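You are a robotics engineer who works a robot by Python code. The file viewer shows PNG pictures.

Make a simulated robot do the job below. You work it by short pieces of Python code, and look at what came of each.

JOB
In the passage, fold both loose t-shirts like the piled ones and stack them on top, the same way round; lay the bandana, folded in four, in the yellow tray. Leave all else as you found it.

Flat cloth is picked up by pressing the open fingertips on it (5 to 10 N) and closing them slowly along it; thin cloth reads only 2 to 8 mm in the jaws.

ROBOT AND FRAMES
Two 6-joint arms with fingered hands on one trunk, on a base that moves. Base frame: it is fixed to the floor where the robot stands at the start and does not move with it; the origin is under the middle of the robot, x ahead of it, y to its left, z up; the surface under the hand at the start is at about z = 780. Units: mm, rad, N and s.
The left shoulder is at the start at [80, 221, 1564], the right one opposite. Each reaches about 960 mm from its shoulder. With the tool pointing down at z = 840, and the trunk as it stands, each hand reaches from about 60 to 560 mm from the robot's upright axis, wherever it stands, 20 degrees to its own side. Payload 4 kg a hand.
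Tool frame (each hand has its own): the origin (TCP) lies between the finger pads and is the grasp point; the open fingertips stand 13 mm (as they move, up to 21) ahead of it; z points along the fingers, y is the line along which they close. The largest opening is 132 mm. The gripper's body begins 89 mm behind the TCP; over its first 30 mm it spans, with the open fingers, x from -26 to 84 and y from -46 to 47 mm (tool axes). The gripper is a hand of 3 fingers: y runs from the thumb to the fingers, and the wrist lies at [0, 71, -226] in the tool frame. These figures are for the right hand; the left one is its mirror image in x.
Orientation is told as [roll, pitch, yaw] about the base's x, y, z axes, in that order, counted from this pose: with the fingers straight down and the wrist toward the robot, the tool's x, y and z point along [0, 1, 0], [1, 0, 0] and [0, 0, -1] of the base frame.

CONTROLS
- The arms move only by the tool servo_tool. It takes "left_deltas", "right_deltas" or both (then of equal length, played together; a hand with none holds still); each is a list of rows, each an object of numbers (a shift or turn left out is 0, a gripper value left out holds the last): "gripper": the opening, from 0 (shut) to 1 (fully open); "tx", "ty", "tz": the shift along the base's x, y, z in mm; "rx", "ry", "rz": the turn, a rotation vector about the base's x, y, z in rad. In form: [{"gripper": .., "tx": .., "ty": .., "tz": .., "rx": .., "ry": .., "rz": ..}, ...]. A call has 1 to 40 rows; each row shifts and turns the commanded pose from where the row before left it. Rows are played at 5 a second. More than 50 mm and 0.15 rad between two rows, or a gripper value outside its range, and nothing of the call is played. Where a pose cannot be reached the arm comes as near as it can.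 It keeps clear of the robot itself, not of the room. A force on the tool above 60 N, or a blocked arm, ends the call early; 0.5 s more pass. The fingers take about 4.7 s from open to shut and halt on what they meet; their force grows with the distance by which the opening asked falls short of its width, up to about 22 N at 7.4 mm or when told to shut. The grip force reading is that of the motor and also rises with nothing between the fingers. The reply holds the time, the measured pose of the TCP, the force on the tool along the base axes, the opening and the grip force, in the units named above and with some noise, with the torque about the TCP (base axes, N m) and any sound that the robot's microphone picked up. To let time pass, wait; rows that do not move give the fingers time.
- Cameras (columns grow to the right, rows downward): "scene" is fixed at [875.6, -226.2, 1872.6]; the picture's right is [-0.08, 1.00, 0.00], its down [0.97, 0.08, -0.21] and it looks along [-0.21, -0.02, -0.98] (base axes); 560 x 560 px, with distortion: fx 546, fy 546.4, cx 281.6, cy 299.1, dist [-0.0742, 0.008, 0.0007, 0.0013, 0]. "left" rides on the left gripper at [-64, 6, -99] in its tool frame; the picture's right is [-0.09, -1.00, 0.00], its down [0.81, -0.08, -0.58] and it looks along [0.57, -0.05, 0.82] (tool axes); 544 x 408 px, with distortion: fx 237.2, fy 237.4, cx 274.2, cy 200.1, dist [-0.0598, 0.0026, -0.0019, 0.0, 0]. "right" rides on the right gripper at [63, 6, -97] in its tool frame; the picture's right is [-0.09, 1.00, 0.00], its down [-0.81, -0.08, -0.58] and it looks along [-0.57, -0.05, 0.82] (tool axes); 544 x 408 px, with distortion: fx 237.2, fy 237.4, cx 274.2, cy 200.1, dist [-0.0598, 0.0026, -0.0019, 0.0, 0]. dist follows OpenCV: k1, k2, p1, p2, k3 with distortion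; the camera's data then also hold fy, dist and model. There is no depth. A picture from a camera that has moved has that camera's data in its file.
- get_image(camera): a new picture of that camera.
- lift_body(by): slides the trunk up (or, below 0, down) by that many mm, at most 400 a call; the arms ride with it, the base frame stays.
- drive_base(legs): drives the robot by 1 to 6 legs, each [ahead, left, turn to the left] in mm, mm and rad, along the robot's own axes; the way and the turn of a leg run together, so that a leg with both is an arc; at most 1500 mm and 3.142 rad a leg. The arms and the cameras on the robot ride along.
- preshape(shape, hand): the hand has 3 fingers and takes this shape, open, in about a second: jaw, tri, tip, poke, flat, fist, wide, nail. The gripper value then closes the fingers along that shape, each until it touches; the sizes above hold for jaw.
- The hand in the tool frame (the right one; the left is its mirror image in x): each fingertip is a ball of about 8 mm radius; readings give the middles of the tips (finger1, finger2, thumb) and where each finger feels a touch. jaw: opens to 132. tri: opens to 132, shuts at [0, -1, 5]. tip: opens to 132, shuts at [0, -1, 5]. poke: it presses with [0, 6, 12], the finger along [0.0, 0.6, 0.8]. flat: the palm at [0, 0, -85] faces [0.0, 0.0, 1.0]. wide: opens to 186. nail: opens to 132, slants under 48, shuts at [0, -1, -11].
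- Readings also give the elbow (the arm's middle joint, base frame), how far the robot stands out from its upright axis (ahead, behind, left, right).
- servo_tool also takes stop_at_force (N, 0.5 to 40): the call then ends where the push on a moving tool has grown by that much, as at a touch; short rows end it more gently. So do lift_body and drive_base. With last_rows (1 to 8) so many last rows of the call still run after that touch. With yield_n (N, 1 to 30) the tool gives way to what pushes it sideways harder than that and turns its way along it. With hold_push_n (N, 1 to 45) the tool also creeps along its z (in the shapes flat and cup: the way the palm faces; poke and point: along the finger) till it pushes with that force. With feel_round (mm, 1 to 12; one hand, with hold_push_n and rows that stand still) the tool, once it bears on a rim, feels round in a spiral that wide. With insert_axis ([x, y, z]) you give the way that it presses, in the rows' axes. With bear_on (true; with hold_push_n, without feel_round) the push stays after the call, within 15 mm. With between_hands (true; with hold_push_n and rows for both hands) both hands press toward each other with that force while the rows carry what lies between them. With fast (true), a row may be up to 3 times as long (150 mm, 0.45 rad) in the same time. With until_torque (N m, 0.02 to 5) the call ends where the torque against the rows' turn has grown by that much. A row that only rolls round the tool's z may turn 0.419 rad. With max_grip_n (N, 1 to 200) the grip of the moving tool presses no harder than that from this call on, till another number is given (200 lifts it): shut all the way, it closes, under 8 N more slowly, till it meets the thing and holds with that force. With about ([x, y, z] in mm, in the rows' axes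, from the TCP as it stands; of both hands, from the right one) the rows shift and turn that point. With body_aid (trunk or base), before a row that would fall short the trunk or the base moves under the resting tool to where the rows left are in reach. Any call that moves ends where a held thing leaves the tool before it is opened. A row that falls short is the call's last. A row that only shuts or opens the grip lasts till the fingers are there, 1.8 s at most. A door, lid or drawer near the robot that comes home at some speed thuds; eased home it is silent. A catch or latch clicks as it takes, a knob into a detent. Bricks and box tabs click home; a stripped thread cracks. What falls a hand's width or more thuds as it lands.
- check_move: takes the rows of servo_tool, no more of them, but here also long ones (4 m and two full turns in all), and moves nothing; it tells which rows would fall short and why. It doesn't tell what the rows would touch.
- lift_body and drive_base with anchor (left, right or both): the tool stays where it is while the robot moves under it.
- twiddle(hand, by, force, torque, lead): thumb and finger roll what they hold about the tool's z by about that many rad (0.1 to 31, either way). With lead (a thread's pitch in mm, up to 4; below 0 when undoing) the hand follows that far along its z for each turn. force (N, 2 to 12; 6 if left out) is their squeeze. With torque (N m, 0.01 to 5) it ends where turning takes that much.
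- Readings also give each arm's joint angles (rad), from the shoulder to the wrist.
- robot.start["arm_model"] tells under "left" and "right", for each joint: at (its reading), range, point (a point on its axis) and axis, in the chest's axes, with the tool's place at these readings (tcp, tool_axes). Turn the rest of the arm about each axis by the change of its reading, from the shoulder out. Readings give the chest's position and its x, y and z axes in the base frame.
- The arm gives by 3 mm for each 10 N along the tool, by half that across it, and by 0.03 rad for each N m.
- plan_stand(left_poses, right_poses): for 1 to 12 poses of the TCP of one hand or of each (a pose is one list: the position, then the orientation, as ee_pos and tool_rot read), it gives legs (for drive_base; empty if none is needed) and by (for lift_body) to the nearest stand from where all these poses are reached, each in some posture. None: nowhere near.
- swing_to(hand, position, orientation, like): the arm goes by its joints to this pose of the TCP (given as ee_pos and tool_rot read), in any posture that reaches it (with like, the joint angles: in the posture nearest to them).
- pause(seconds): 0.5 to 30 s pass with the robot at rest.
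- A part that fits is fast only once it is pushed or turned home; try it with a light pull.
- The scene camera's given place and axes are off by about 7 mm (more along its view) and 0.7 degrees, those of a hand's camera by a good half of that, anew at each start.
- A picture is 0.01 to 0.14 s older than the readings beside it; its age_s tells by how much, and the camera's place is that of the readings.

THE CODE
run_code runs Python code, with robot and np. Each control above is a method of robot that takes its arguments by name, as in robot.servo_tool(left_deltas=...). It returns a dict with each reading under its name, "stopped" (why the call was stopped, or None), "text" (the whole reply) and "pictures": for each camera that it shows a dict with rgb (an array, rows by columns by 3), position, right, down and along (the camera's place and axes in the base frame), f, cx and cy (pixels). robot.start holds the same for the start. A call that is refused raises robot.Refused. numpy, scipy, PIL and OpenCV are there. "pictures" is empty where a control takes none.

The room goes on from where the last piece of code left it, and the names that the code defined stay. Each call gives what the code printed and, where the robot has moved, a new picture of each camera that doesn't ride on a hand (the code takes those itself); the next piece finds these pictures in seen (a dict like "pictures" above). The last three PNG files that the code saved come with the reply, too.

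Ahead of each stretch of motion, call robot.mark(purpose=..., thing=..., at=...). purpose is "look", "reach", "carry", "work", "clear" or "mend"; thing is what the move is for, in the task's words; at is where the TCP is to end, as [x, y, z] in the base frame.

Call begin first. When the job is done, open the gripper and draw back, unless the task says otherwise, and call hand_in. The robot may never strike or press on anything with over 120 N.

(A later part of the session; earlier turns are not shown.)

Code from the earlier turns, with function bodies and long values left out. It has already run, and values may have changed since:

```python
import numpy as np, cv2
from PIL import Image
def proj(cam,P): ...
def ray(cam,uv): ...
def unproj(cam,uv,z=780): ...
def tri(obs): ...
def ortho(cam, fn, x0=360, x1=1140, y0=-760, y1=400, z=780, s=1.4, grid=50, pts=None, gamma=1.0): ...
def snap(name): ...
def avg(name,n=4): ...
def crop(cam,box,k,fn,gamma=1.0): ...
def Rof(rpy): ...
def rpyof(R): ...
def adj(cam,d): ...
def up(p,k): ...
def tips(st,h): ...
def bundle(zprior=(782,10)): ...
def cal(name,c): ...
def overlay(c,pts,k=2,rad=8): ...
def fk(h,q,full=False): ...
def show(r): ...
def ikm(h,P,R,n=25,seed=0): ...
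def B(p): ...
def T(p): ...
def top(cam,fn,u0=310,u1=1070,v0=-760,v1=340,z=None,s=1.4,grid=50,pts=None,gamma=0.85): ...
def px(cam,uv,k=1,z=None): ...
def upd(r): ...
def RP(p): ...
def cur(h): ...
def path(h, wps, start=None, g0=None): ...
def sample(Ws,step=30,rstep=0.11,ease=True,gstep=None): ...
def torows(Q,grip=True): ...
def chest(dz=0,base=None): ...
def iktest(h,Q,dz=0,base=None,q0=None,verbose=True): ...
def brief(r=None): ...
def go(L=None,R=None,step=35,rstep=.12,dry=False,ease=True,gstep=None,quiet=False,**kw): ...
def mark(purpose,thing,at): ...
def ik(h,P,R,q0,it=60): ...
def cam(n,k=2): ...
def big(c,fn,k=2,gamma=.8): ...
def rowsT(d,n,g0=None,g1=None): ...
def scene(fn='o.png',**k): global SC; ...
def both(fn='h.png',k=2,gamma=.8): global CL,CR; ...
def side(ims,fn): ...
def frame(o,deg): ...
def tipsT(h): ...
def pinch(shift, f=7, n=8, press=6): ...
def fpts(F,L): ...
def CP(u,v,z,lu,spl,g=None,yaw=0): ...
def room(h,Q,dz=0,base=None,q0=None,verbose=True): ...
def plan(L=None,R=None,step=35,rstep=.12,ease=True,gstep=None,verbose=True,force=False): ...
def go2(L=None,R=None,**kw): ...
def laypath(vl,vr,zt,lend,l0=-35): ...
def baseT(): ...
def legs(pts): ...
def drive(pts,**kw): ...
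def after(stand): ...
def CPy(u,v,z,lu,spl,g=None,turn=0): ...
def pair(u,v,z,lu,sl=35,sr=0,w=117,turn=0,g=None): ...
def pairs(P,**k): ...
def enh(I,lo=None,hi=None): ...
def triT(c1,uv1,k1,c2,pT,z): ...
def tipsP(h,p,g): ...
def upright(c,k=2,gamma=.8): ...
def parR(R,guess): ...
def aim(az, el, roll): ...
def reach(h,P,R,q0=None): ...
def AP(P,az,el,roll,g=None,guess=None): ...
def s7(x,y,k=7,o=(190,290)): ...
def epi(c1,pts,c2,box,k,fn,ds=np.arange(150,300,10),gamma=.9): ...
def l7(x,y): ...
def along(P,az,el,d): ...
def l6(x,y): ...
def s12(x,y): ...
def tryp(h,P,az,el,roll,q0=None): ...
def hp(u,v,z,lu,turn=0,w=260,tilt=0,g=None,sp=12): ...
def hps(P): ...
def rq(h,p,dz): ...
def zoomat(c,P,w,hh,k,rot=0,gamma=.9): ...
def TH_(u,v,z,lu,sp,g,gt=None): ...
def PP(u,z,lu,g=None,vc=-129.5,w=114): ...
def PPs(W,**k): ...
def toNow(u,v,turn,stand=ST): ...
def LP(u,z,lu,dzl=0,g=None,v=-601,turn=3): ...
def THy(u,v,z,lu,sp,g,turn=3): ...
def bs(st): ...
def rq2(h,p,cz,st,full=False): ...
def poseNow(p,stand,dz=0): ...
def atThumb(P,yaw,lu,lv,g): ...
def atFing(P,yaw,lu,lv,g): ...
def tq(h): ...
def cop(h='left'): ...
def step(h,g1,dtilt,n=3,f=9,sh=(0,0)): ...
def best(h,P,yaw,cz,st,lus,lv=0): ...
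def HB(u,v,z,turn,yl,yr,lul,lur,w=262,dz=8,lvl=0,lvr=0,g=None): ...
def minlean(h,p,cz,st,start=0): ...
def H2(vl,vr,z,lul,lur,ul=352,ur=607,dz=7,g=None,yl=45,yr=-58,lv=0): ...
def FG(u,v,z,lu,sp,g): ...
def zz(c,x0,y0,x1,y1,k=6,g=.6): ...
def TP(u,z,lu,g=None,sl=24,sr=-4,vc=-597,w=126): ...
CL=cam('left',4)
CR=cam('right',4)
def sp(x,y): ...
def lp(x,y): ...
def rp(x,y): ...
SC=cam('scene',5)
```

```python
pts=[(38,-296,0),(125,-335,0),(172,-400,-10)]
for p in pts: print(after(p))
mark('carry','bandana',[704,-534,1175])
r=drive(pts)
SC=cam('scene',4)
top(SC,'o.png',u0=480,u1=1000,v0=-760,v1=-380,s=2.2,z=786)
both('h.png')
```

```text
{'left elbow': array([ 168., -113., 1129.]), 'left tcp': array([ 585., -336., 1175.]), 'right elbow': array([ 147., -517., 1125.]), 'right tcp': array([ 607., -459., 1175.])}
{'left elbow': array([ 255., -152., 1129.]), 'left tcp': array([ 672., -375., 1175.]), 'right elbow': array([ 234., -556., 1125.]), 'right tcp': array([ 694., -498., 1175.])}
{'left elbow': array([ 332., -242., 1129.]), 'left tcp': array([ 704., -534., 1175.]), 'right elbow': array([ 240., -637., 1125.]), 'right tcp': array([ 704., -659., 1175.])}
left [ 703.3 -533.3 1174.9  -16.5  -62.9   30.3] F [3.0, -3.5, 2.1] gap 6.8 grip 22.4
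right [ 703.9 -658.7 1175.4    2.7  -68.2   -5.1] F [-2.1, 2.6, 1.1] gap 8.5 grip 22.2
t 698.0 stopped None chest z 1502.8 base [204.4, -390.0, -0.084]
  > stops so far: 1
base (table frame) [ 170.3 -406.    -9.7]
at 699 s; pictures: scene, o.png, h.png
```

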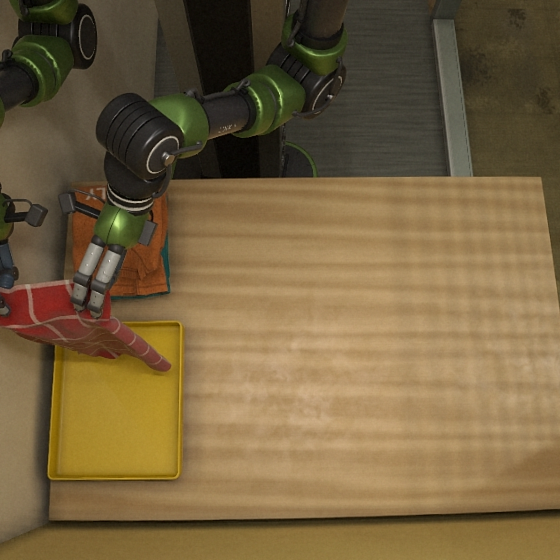

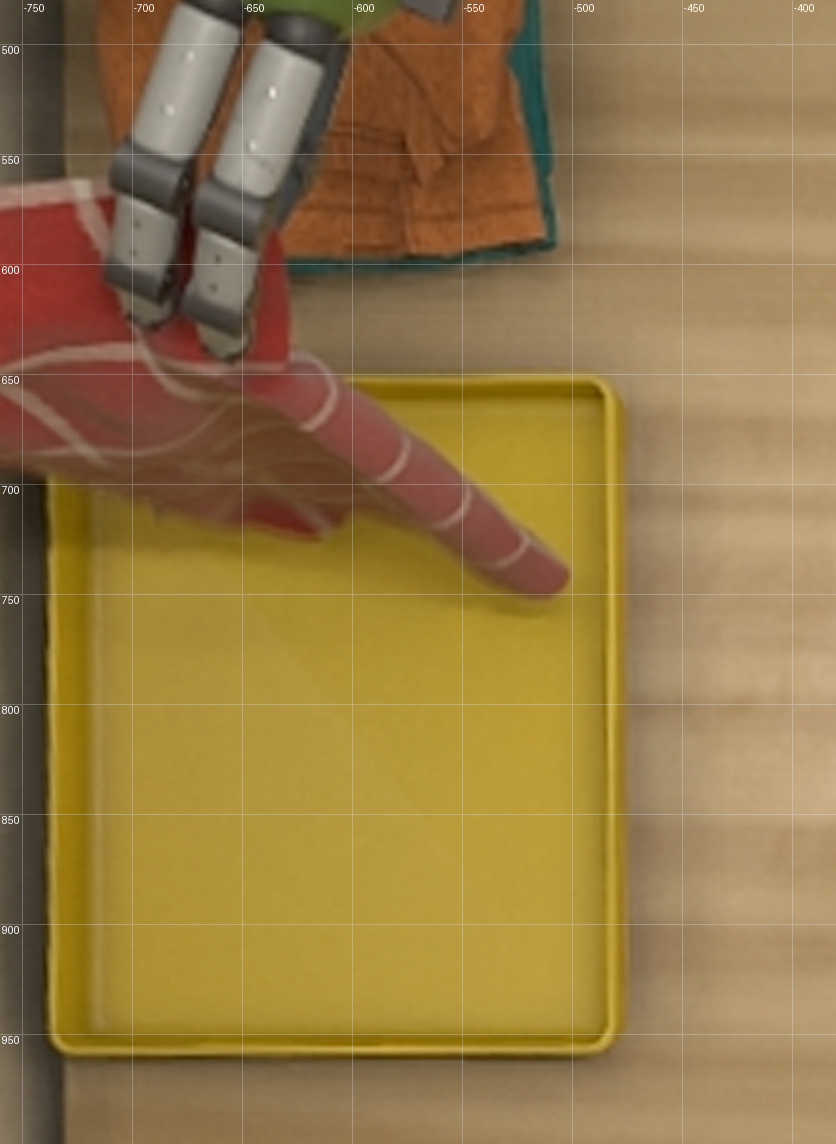

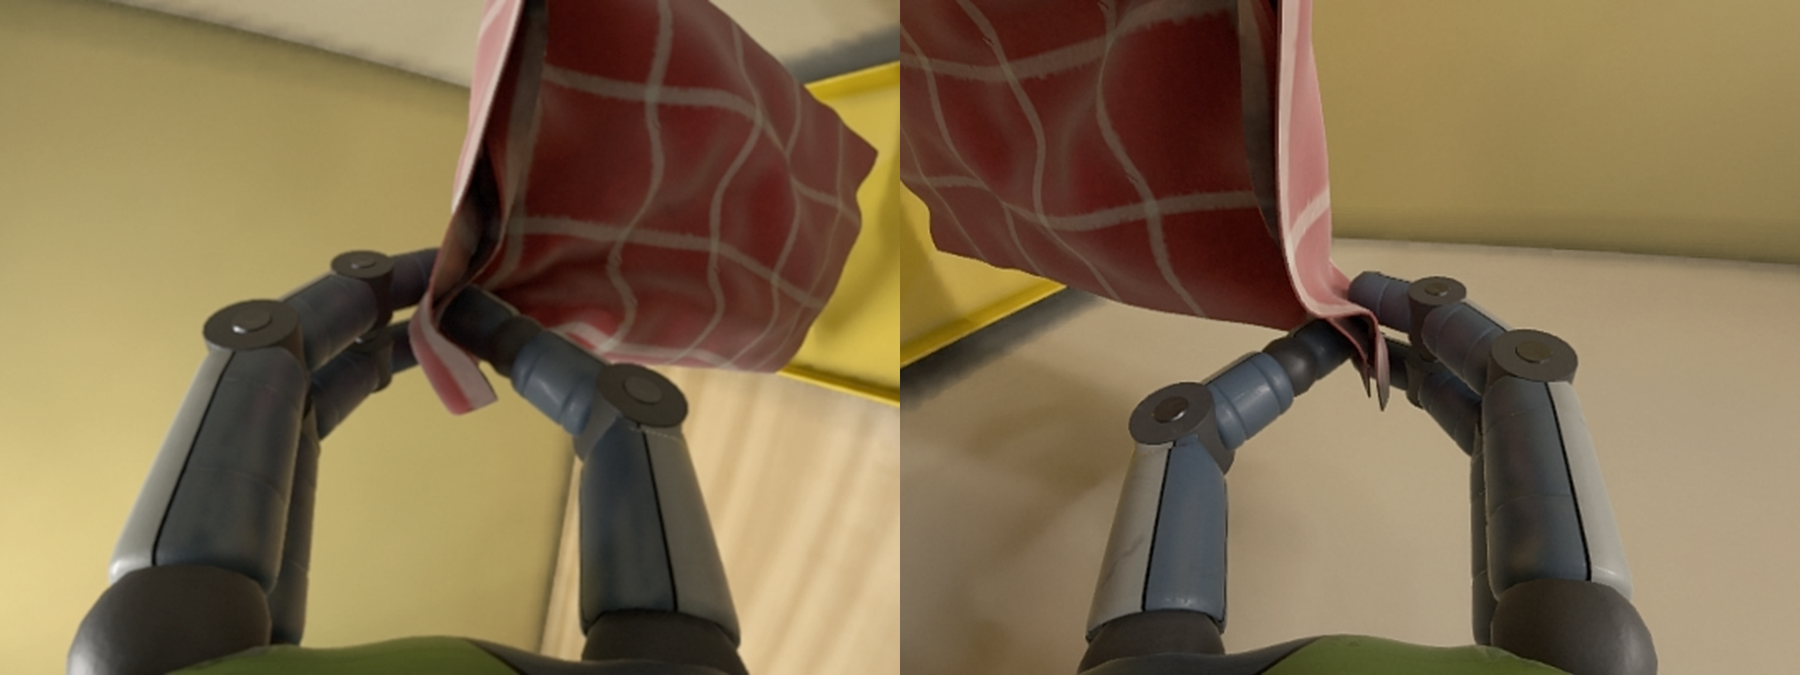

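```python
k=900/544
for z in (845,855):
    print(z,'L',[T(unproj(CL,up(q,k),z)).round().tolist() for q in [(877,152),(857,190),(862,222),(828,305),(800,345),(780,371)]])
    print(z,'R',[T(unproj(CR,up((q[0]-900,q[1]),k),z)).round().tolist() for q in [(936,248),(930,210),(905,183)]])
zz(SC,0,270,200,400,7,.7).save('s.png')
```

```text
845 L [[726.0, -652.0, 845.0], [733.0, -626.0, 845.0], [726.0, -603.0, 845.0], [736.0, -541.0, 845.0], [748.0, -507.0, 845.0], [757.0, -482.0, 845.0]]
845 R [[725.0, -650.0, 845.0], [733.0, -625.0, 845.0], [727.0, -605.0, 845.0]]
855 L [[722.0, -650.0, 855.0], [730.0, -625.0, 855.0], [723.0, -602.0, 855.0], [732.0, -542.0, 855.0], [744.0, -508.0, 855.0], [753.0, -484.0, 855.0]]
855 R [[721.0, -648.0, 855.0], [730.0, -624.0, 855.0], [724.0, -604.0, 855.0]]
at 699 s; pictures: s.png
```

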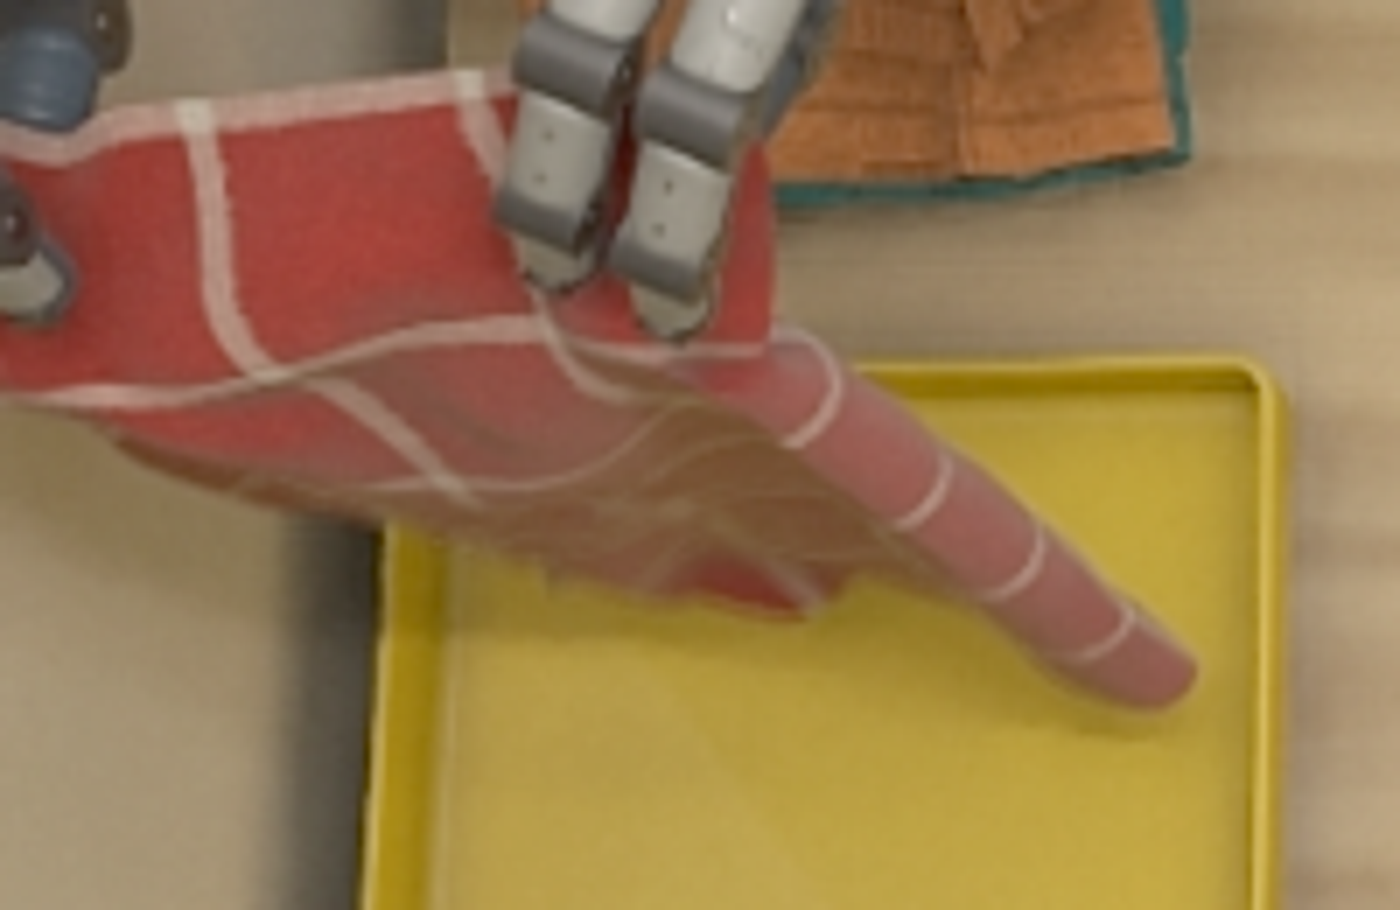

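```python
def TP(u,z,lu,g=None,sl=26,sr=-2,vc=-607,w=126): return CP(u,vc+w/2,z,lu,sl,g),CP(u,vc-w/2,z,lu,sr,g)
W=[TP(690,1160,-66,0,vc=-605),TP(676,1122,-62,0)]
L=[w[0] for w in W];R=[w[1] for w in W]
print(plan(L,R,step=12))
mark('carry','bandana',L[-1])
r=go2(L,R,step=12)
SC=cam('scene',4)
top(SC,'o.png',u0=560,u1=1000,v0=-760,v1=-420,s=2.5,z=786)
both('h.png')
```

```text
8 rows every row is in reach
left OK bad [] elbow v -242..-226 u 314..332 z>1126 | wrist v -445..-442 u 530..539 z>1280 | cam v>-572 | j3>2.14 j5<1.73 j6<0.44
right OK bad [] elbow v -637..-633 u 212..242 z>1124 | wrist v -678..-674 u 509..521 z>1290 | cam v>-594 | j3>2.28 j5<1.83 j6<0.14
True
left [ 677.1 -545.6 1121.7  -16.2  -56.9   31.6] F [2.9, -3.5, 2.4] gap 6.5 grip 21.8
right [ 677.  -671.  1121.8    1.1  -62.    -2.6] F [-2.1, 2.7, 1.3] gap 8.5 grip 21.8
t 701.4 stopped None chest z 1502.8 base [204.4, -390.1, -0.084]
  > left joints allow a turn about the tool's z of: [5.76, -5.411]
  > right joints allow a turn about the tool's z of: [5.76, -5.76]
  > stops so far: 1
at 702 s; pictures: scene, o.png, h.png
```

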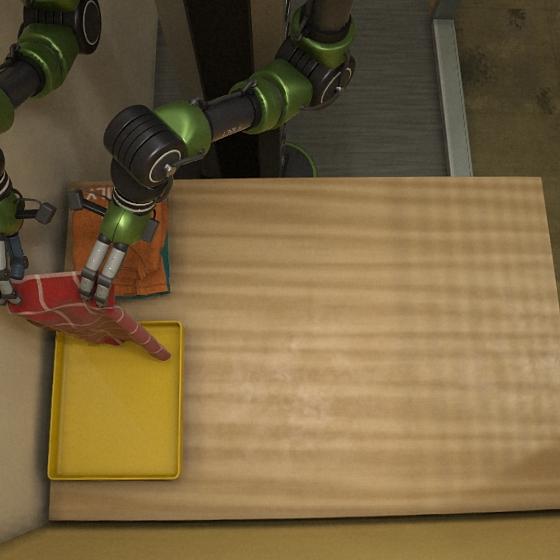

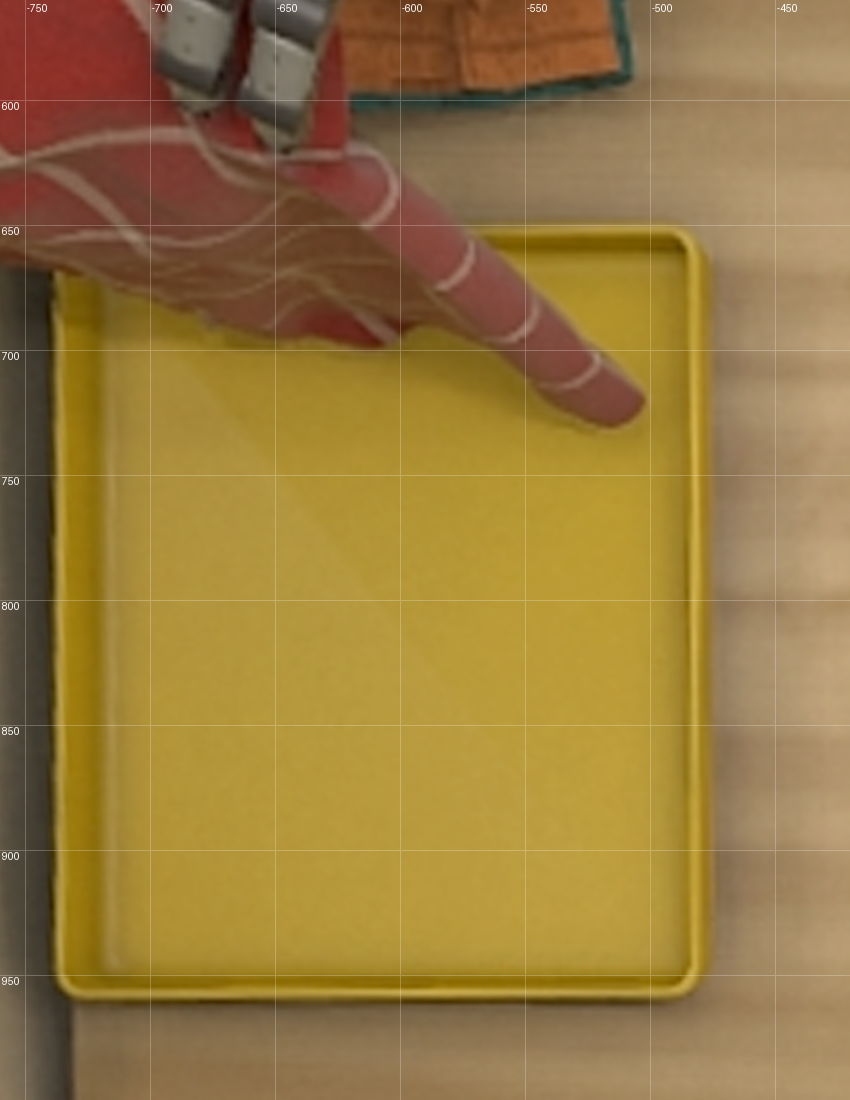

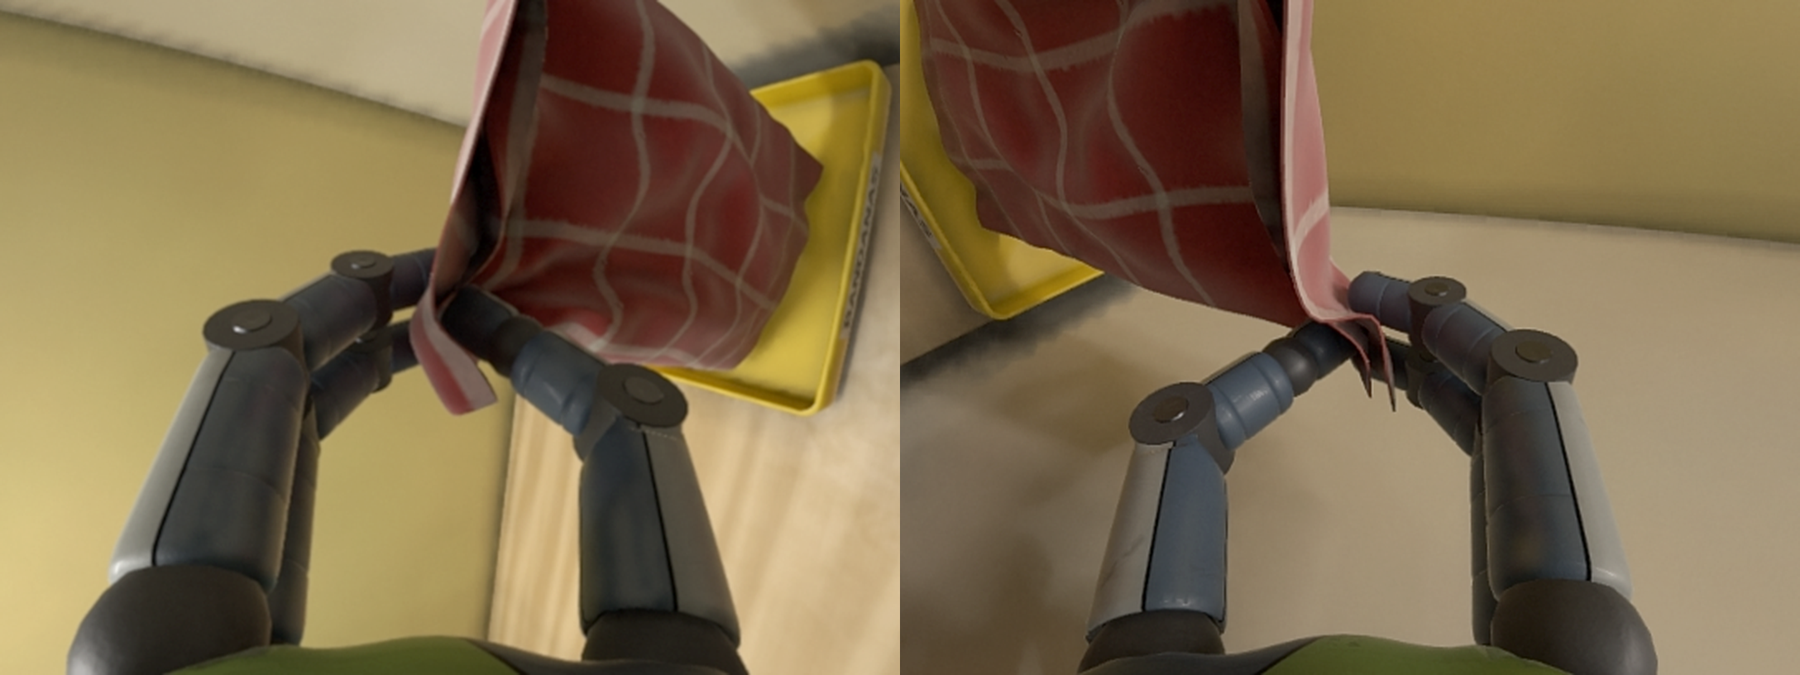

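```python
k=900/544
P,e=tri([(CL,up((822,168),k)),(CR,up((985-900,229),k))]);print(T(P).round(1),e)
P,e=tri([(CL,up((808,232),k)),(CR,up((962-900,172),k))]);print(T(P).round(1),e)
s_=proj(SC,B([722,-502,786]))
for q in [(735,367),(748,352),(756,335)]:
    P,e=tri([(CL,up(q,k)),(SC,s_)]);print(T(P).round(1),e)
W=[TP(695,1098,-59,0),TP(745,1086,-55,0),TP(810,1068,-50,0),TP(860,1040,-45,0)]
L=[w[0] for w in W];R=[w[1] for w in W]
print(plan(L,R,step=16))
```

```text
[ 698.6 -665.2  777.1] [np.float64(0.24349714831090685), np.float64(0.24349714831070907)]
[ 728.9 -626.7  688.1] [np.float64(0.14316486451161314), np.float64(0.1431648645116353)]
[ 724.7 -497.4  809.6] [np.float64(0.11797468924237653), np.float64(0.1179746892424348)]
[ 724.  -505.7  785.2] [np.float64(4.097429571946947), np.float64(4.097429571946764)]
[ 724.4 -514.8  766.2] [np.float64(10.164507211020377), np.float64(10.164507211020378)]
15 rows every row is in reach
left OK bad [] elbow v -290..-228 u 315..464 z>1126 | wrist v -447..-445 u 531..767 z>1233 | cam v>-573 | j3>1.37 j5<1.69 j6<0.43
right OK bad [] elbow v -650..-634 u 213..414 z>1124 | wrist v -680..-678 u 511..750 z>1249 | cam v>-595 | j3>1.40 j5<1.85 j6<0.14
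True
at 702 s; pictures: scene
```

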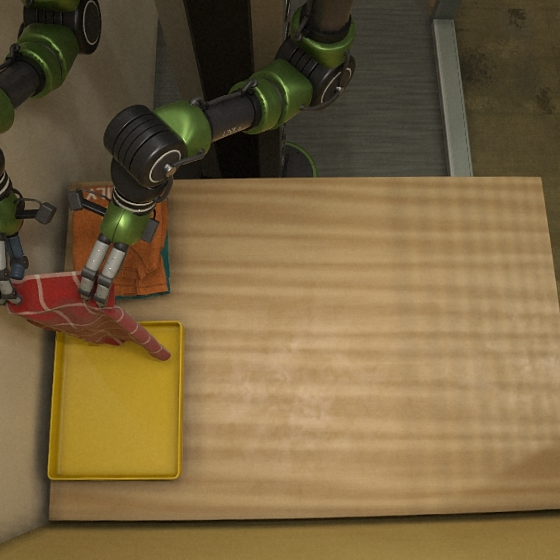

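```python
mark('work','bandana',L[-1])
r=go2(L,R,step=16)
SC=cam('scene',4)
top(SC,'o.png',u0=560,u1=1000,v0=-760,v1=-420,s=2.5,z=786)
both('h.png')
```

```text
left [ 859.1 -543.3 1040.   -10.6  -41.7   28.8] F [1.9, -3.5, 1.5] gap 6.5 grip 21.8
right [ 859.4 -669.4 1039.5    1.   -45.1   -2.3] F [-1.7, 2.0, 0.8] gap 8.5 grip 22.2
t 705.3 stopped None chest z 1502.8 base [204.4, -390.1, -0.084]
  > left joints allow a turn about the tool's z of: [3.316, -2.618]
  > right joints allow a turn about the tool's z of: [2.967, -2.793]
  > stops so far: 1
at 706 s; pictures: scene, o.png, h.png
```

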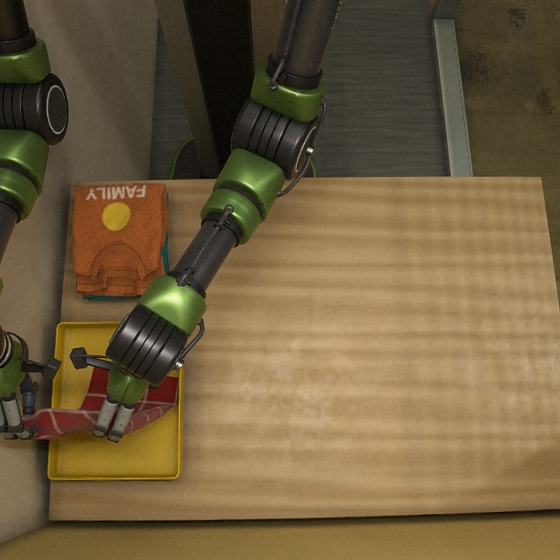

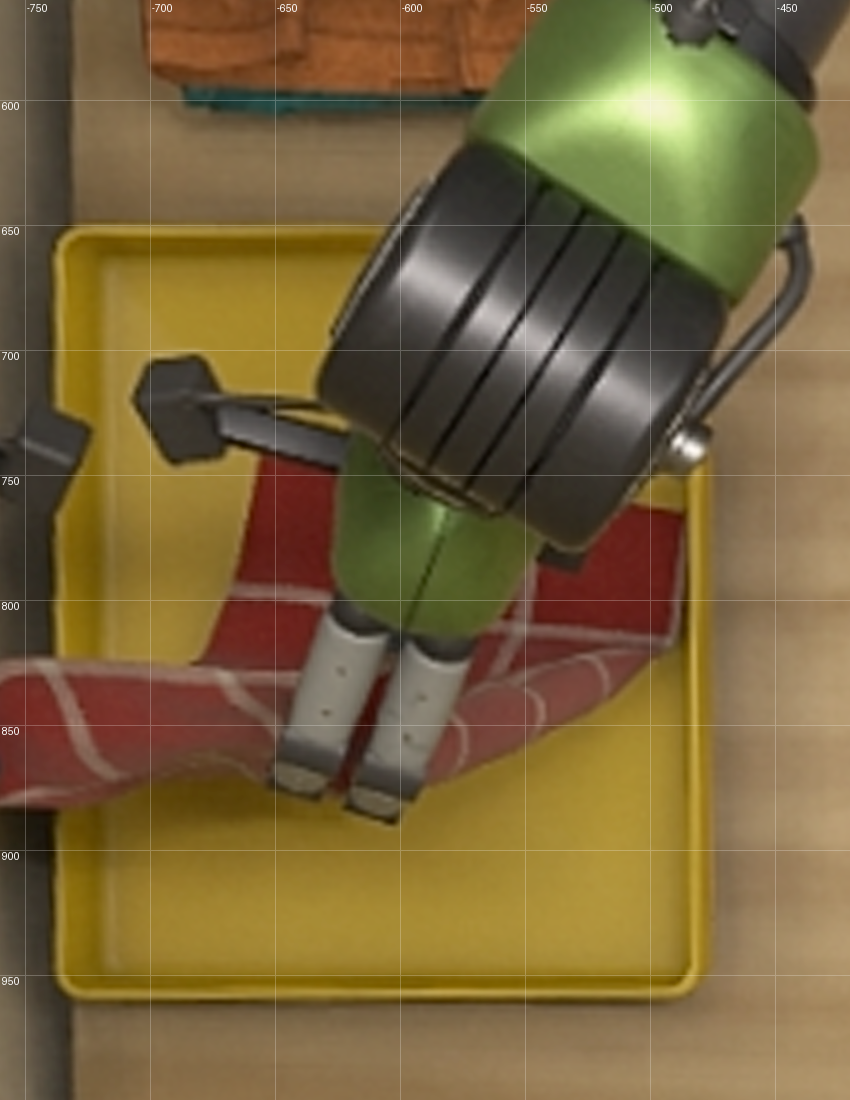

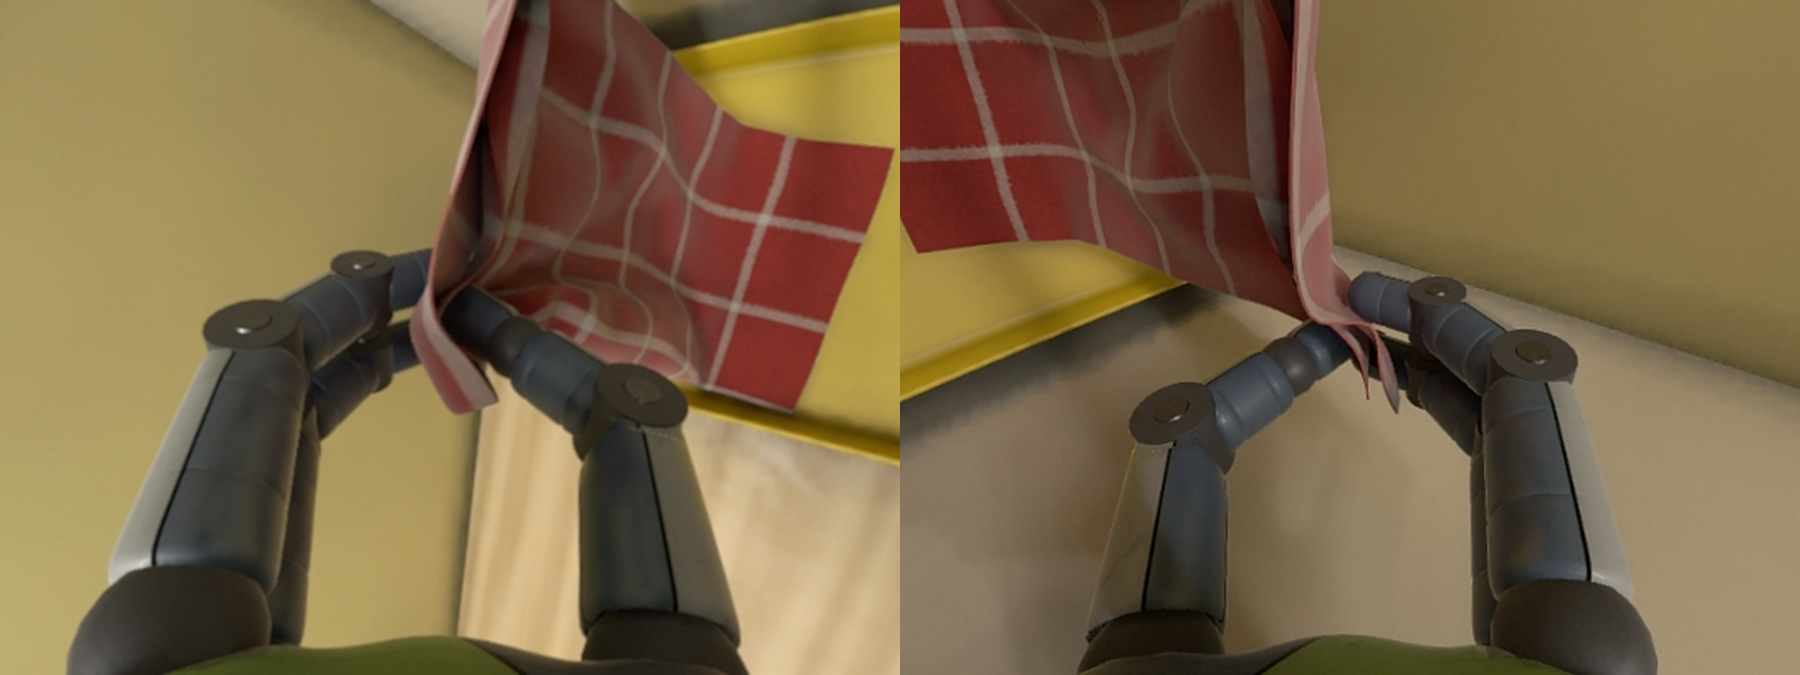

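```python
top(CL,'l.png',u0=640,u1=980,v0=-740,v1=-450,s=2.6,z=788,grid=25)
top(CR,'r.png',u0=640,u1=980,v0=-740,v1=-450,s=2.6,z=788,grid=25)
a=Image.open('l.png');b=Image.open('r.png');I=Image.new('RGB',(a.width*2,a.height));I.paste(a,(0,0));I.paste(b,(a.width,0));I.save('lr.png')
import os;os.remove('l.png');os.remove('r.png')
```

```text
at 706 s; pictures: lr.png
```

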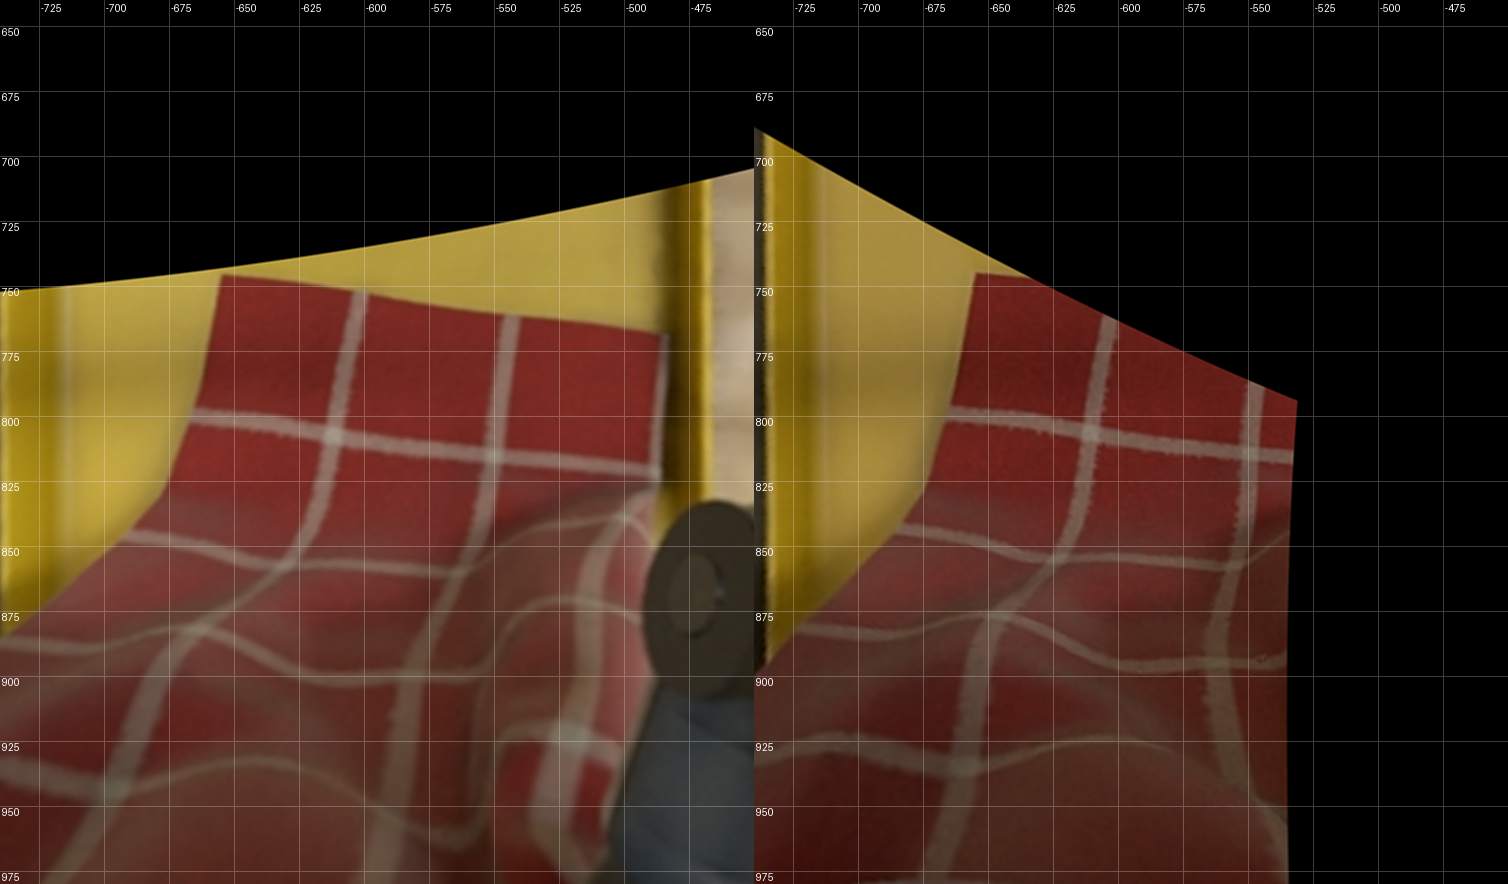

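```python
def TQ(u,z,lu,g=None,dz=0,du=0,vc=-607,sl=26,sr=-2,w=126):
    hw=np.sqrt(w*w-dz*dz-du*du)/2;t=-np.degrees(np.arcsin(du/w))
    return CPy(u+du/2,vc+hw,z-dz/2,lu,sl,g,t),CPy(u-du/2,vc-hw,z+dz/2,lu,sr,g,t)
W=[TQ(800,1056,-48,0,dz=13,vc=-608)]
L=[w[0] for w in W];R=[w[1] for w in W]
print(plan(L,R,step=14))
mark('work','bandana',L[-1])
r=go2(L,R,step=14)
def look():
    global SC
    SC=cam('scene',4);both('h.png')
    top(SC,'s_.png',u0=640,u1=980,v0=-740,v1=-450,s=2.2,z=788,grid=25)
    top(CL,'l_.png',u0=640,u1=980,v0=-740,v1=-450,s=2.2,z=788,grid=25)
    top(CR,'r_.png',u0=640,u1=980,v0=-740,v1=-450,s=2.2,z=788,grid=25)
    ims=[Image.open(f).copy() for f in('s_.png','l_.png','r_.png')]
    for f in('s_.png','l_.png','r_.png'): os.remove(f)
    I=Image.new('RGB',(ims[0].width*3,ims[0].height))
    for i,a in enumerate(ims): I.paste(a,(i*a.width,0))
    I.save('lr.png')
look()
```

```text
7 rows every row is in reach
left OK bad [] elbow v -289..-274 u 411..463 z>1153 | wrist v -446..-444 u 697..765 z>1233 | cam v>-573 | j3>1.39 j5<1.67 j6<0.28
right OK bad [] elbow v -650..-648 u 356..413 z>1153 | wrist v -679..-677 u 680..750 z>1249 | cam v>-594 | j3>1.41 j5<1.88 j6<0.10
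True
left [ 800.2 -545.5 1049.   -11.8  -44.1   28.8] F [2.5, -3.2, 2.2] gap 6.5 grip 21.8
right [ 800.7 -671.  1061.9    1.1  -47.6   -2.4] F [-1.0, 2.1, 0.8] gap 8.5 grip 22.6
t 707.7 stopped None chest z 1502.8 base [204.4, -390.1, -0.084]
  > left joints allow a turn about the tool's z of: [3.316, -2.618]
  > right joints allow a turn about the tool's z of: [2.967, -2.793]
  > stops so far: 1
at 708 s; pictures: scene, h.png, lr.png
```

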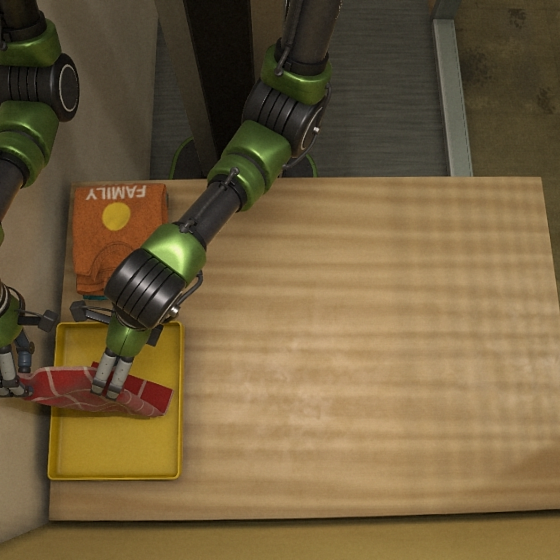

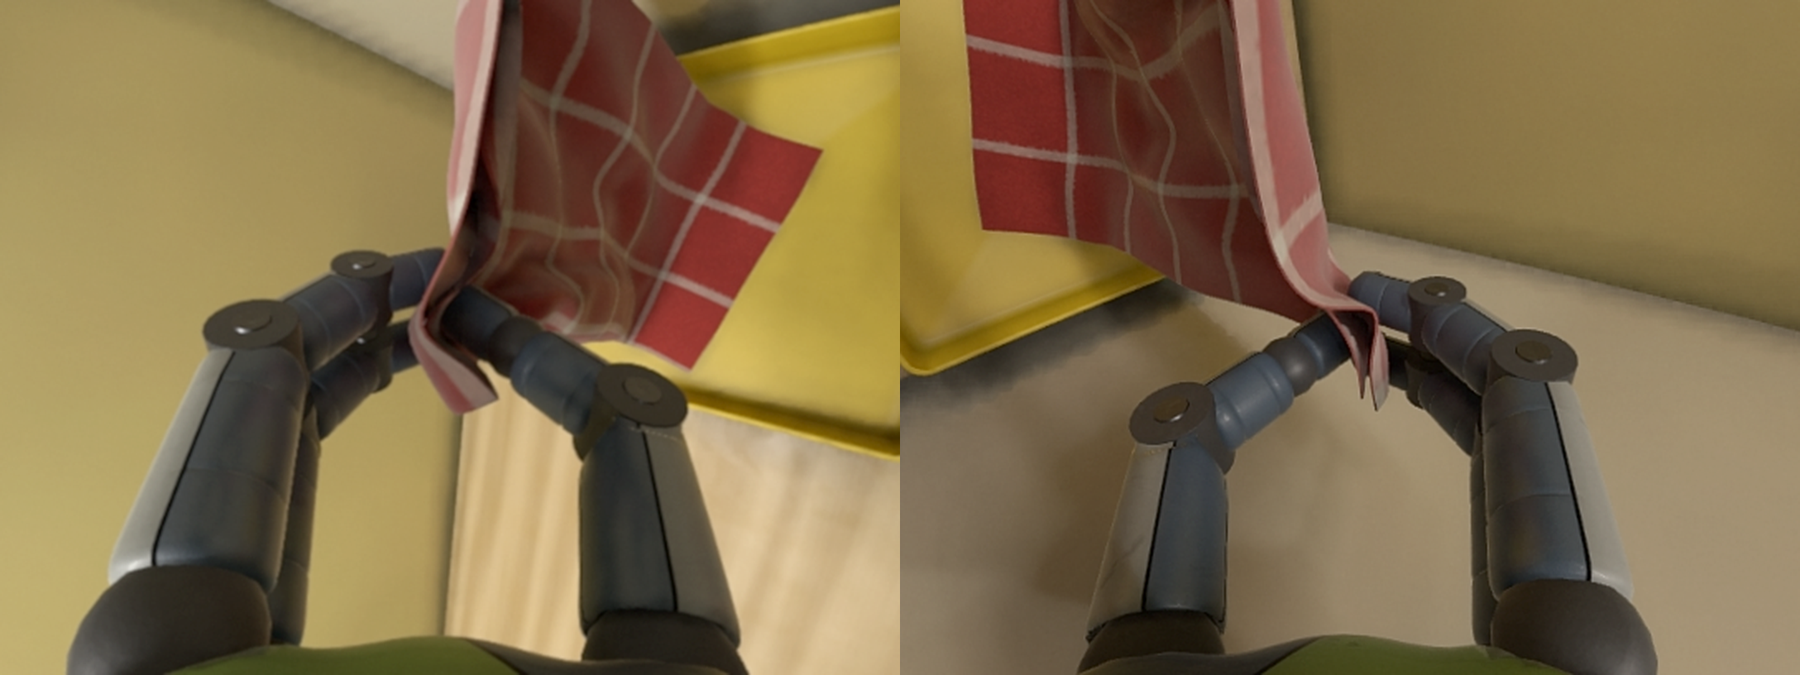

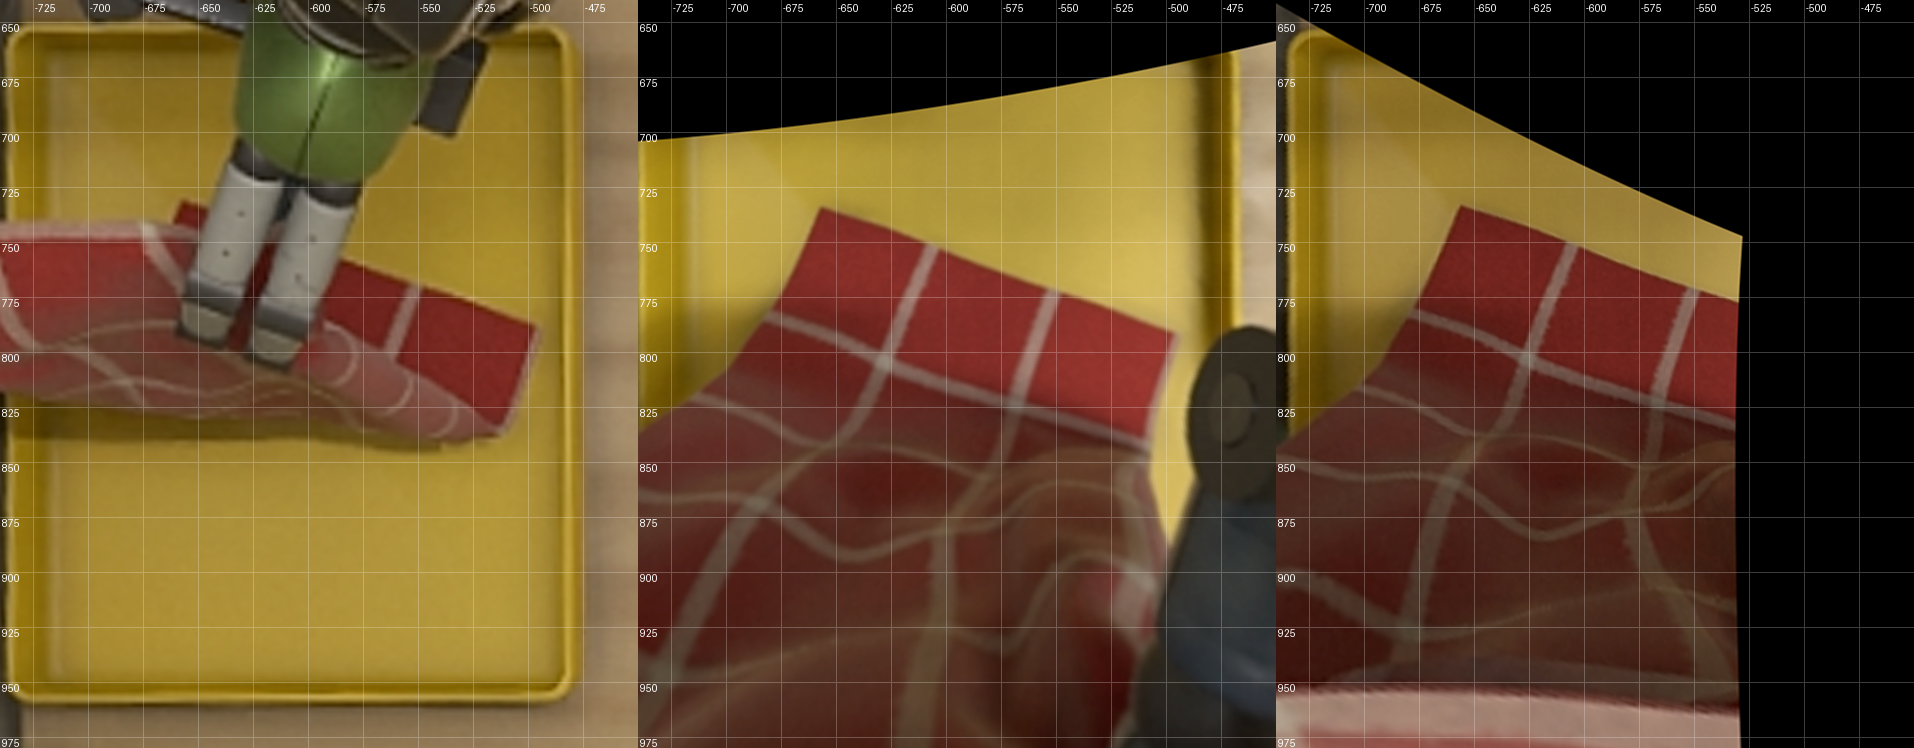

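```python
def TS(u,z,lu,g=None,dz=0,du=0,vc=-607,sl=26,sr=-2,w=126,t=0):
    hw=np.sqrt(w*w-dz*dz-du*du)/2
    return CPy(u+du/2,vc+hw,z-dz/2,lu,sl,g,t),CPy(u-du/2,vc-hw,z+dz/2,lu,sr,g,t)
W=[TS(790,1078,-51,0,dz=7,du=-8,vc=-608,w=127),TS(757,1080,-54,0,dz=7,du=-30,vc=-609,w=128)]
L=[w[0] for w in W];R=[w[1] for w in W]
print(plan(L,R,step=12))
mark('mend','bandana',L[-1])
r=go2(L,R,step=12)
look()
```

```text
9 rows every row is in reach
left OK bad [] elbow v -275..-254 u 361..412 z>1135 | wrist v -448..-446 u 620..698 z>1238 | cam v>-575 | j3>1.63 j5<1.70 j6<0.35
right OK bad [] elbow v -648..-645 u 316..358 z>1139 | wrist v -679..-679 u 631..682 z>1266 | cam v>-595 | j3>1.71 j5<1.88 j6<0.11
True
left [ 742.3 -546.8 1076.1  -13.3  -49.7   29.8] F [3.3, -4.3, 1.0] gap 6.1 grip 21.5
right [ 771.3 -670.9 1083.6    0.9  -54.2   -2.4] F [-2.5, 3.1, 0.8] gap 8.5 grip 21.9
t 709.9 stopped None chest z 1502.8 base [204.4, -390.1, -0.084]
  > left joints allow a turn about the tool's z of: [3.491, -2.443]
  > right joints allow a turn about the tool's z of: [2.967, -2.793]
  > stops so far: 1
at 710 s; pictures: scene, h.png, lr.png
```

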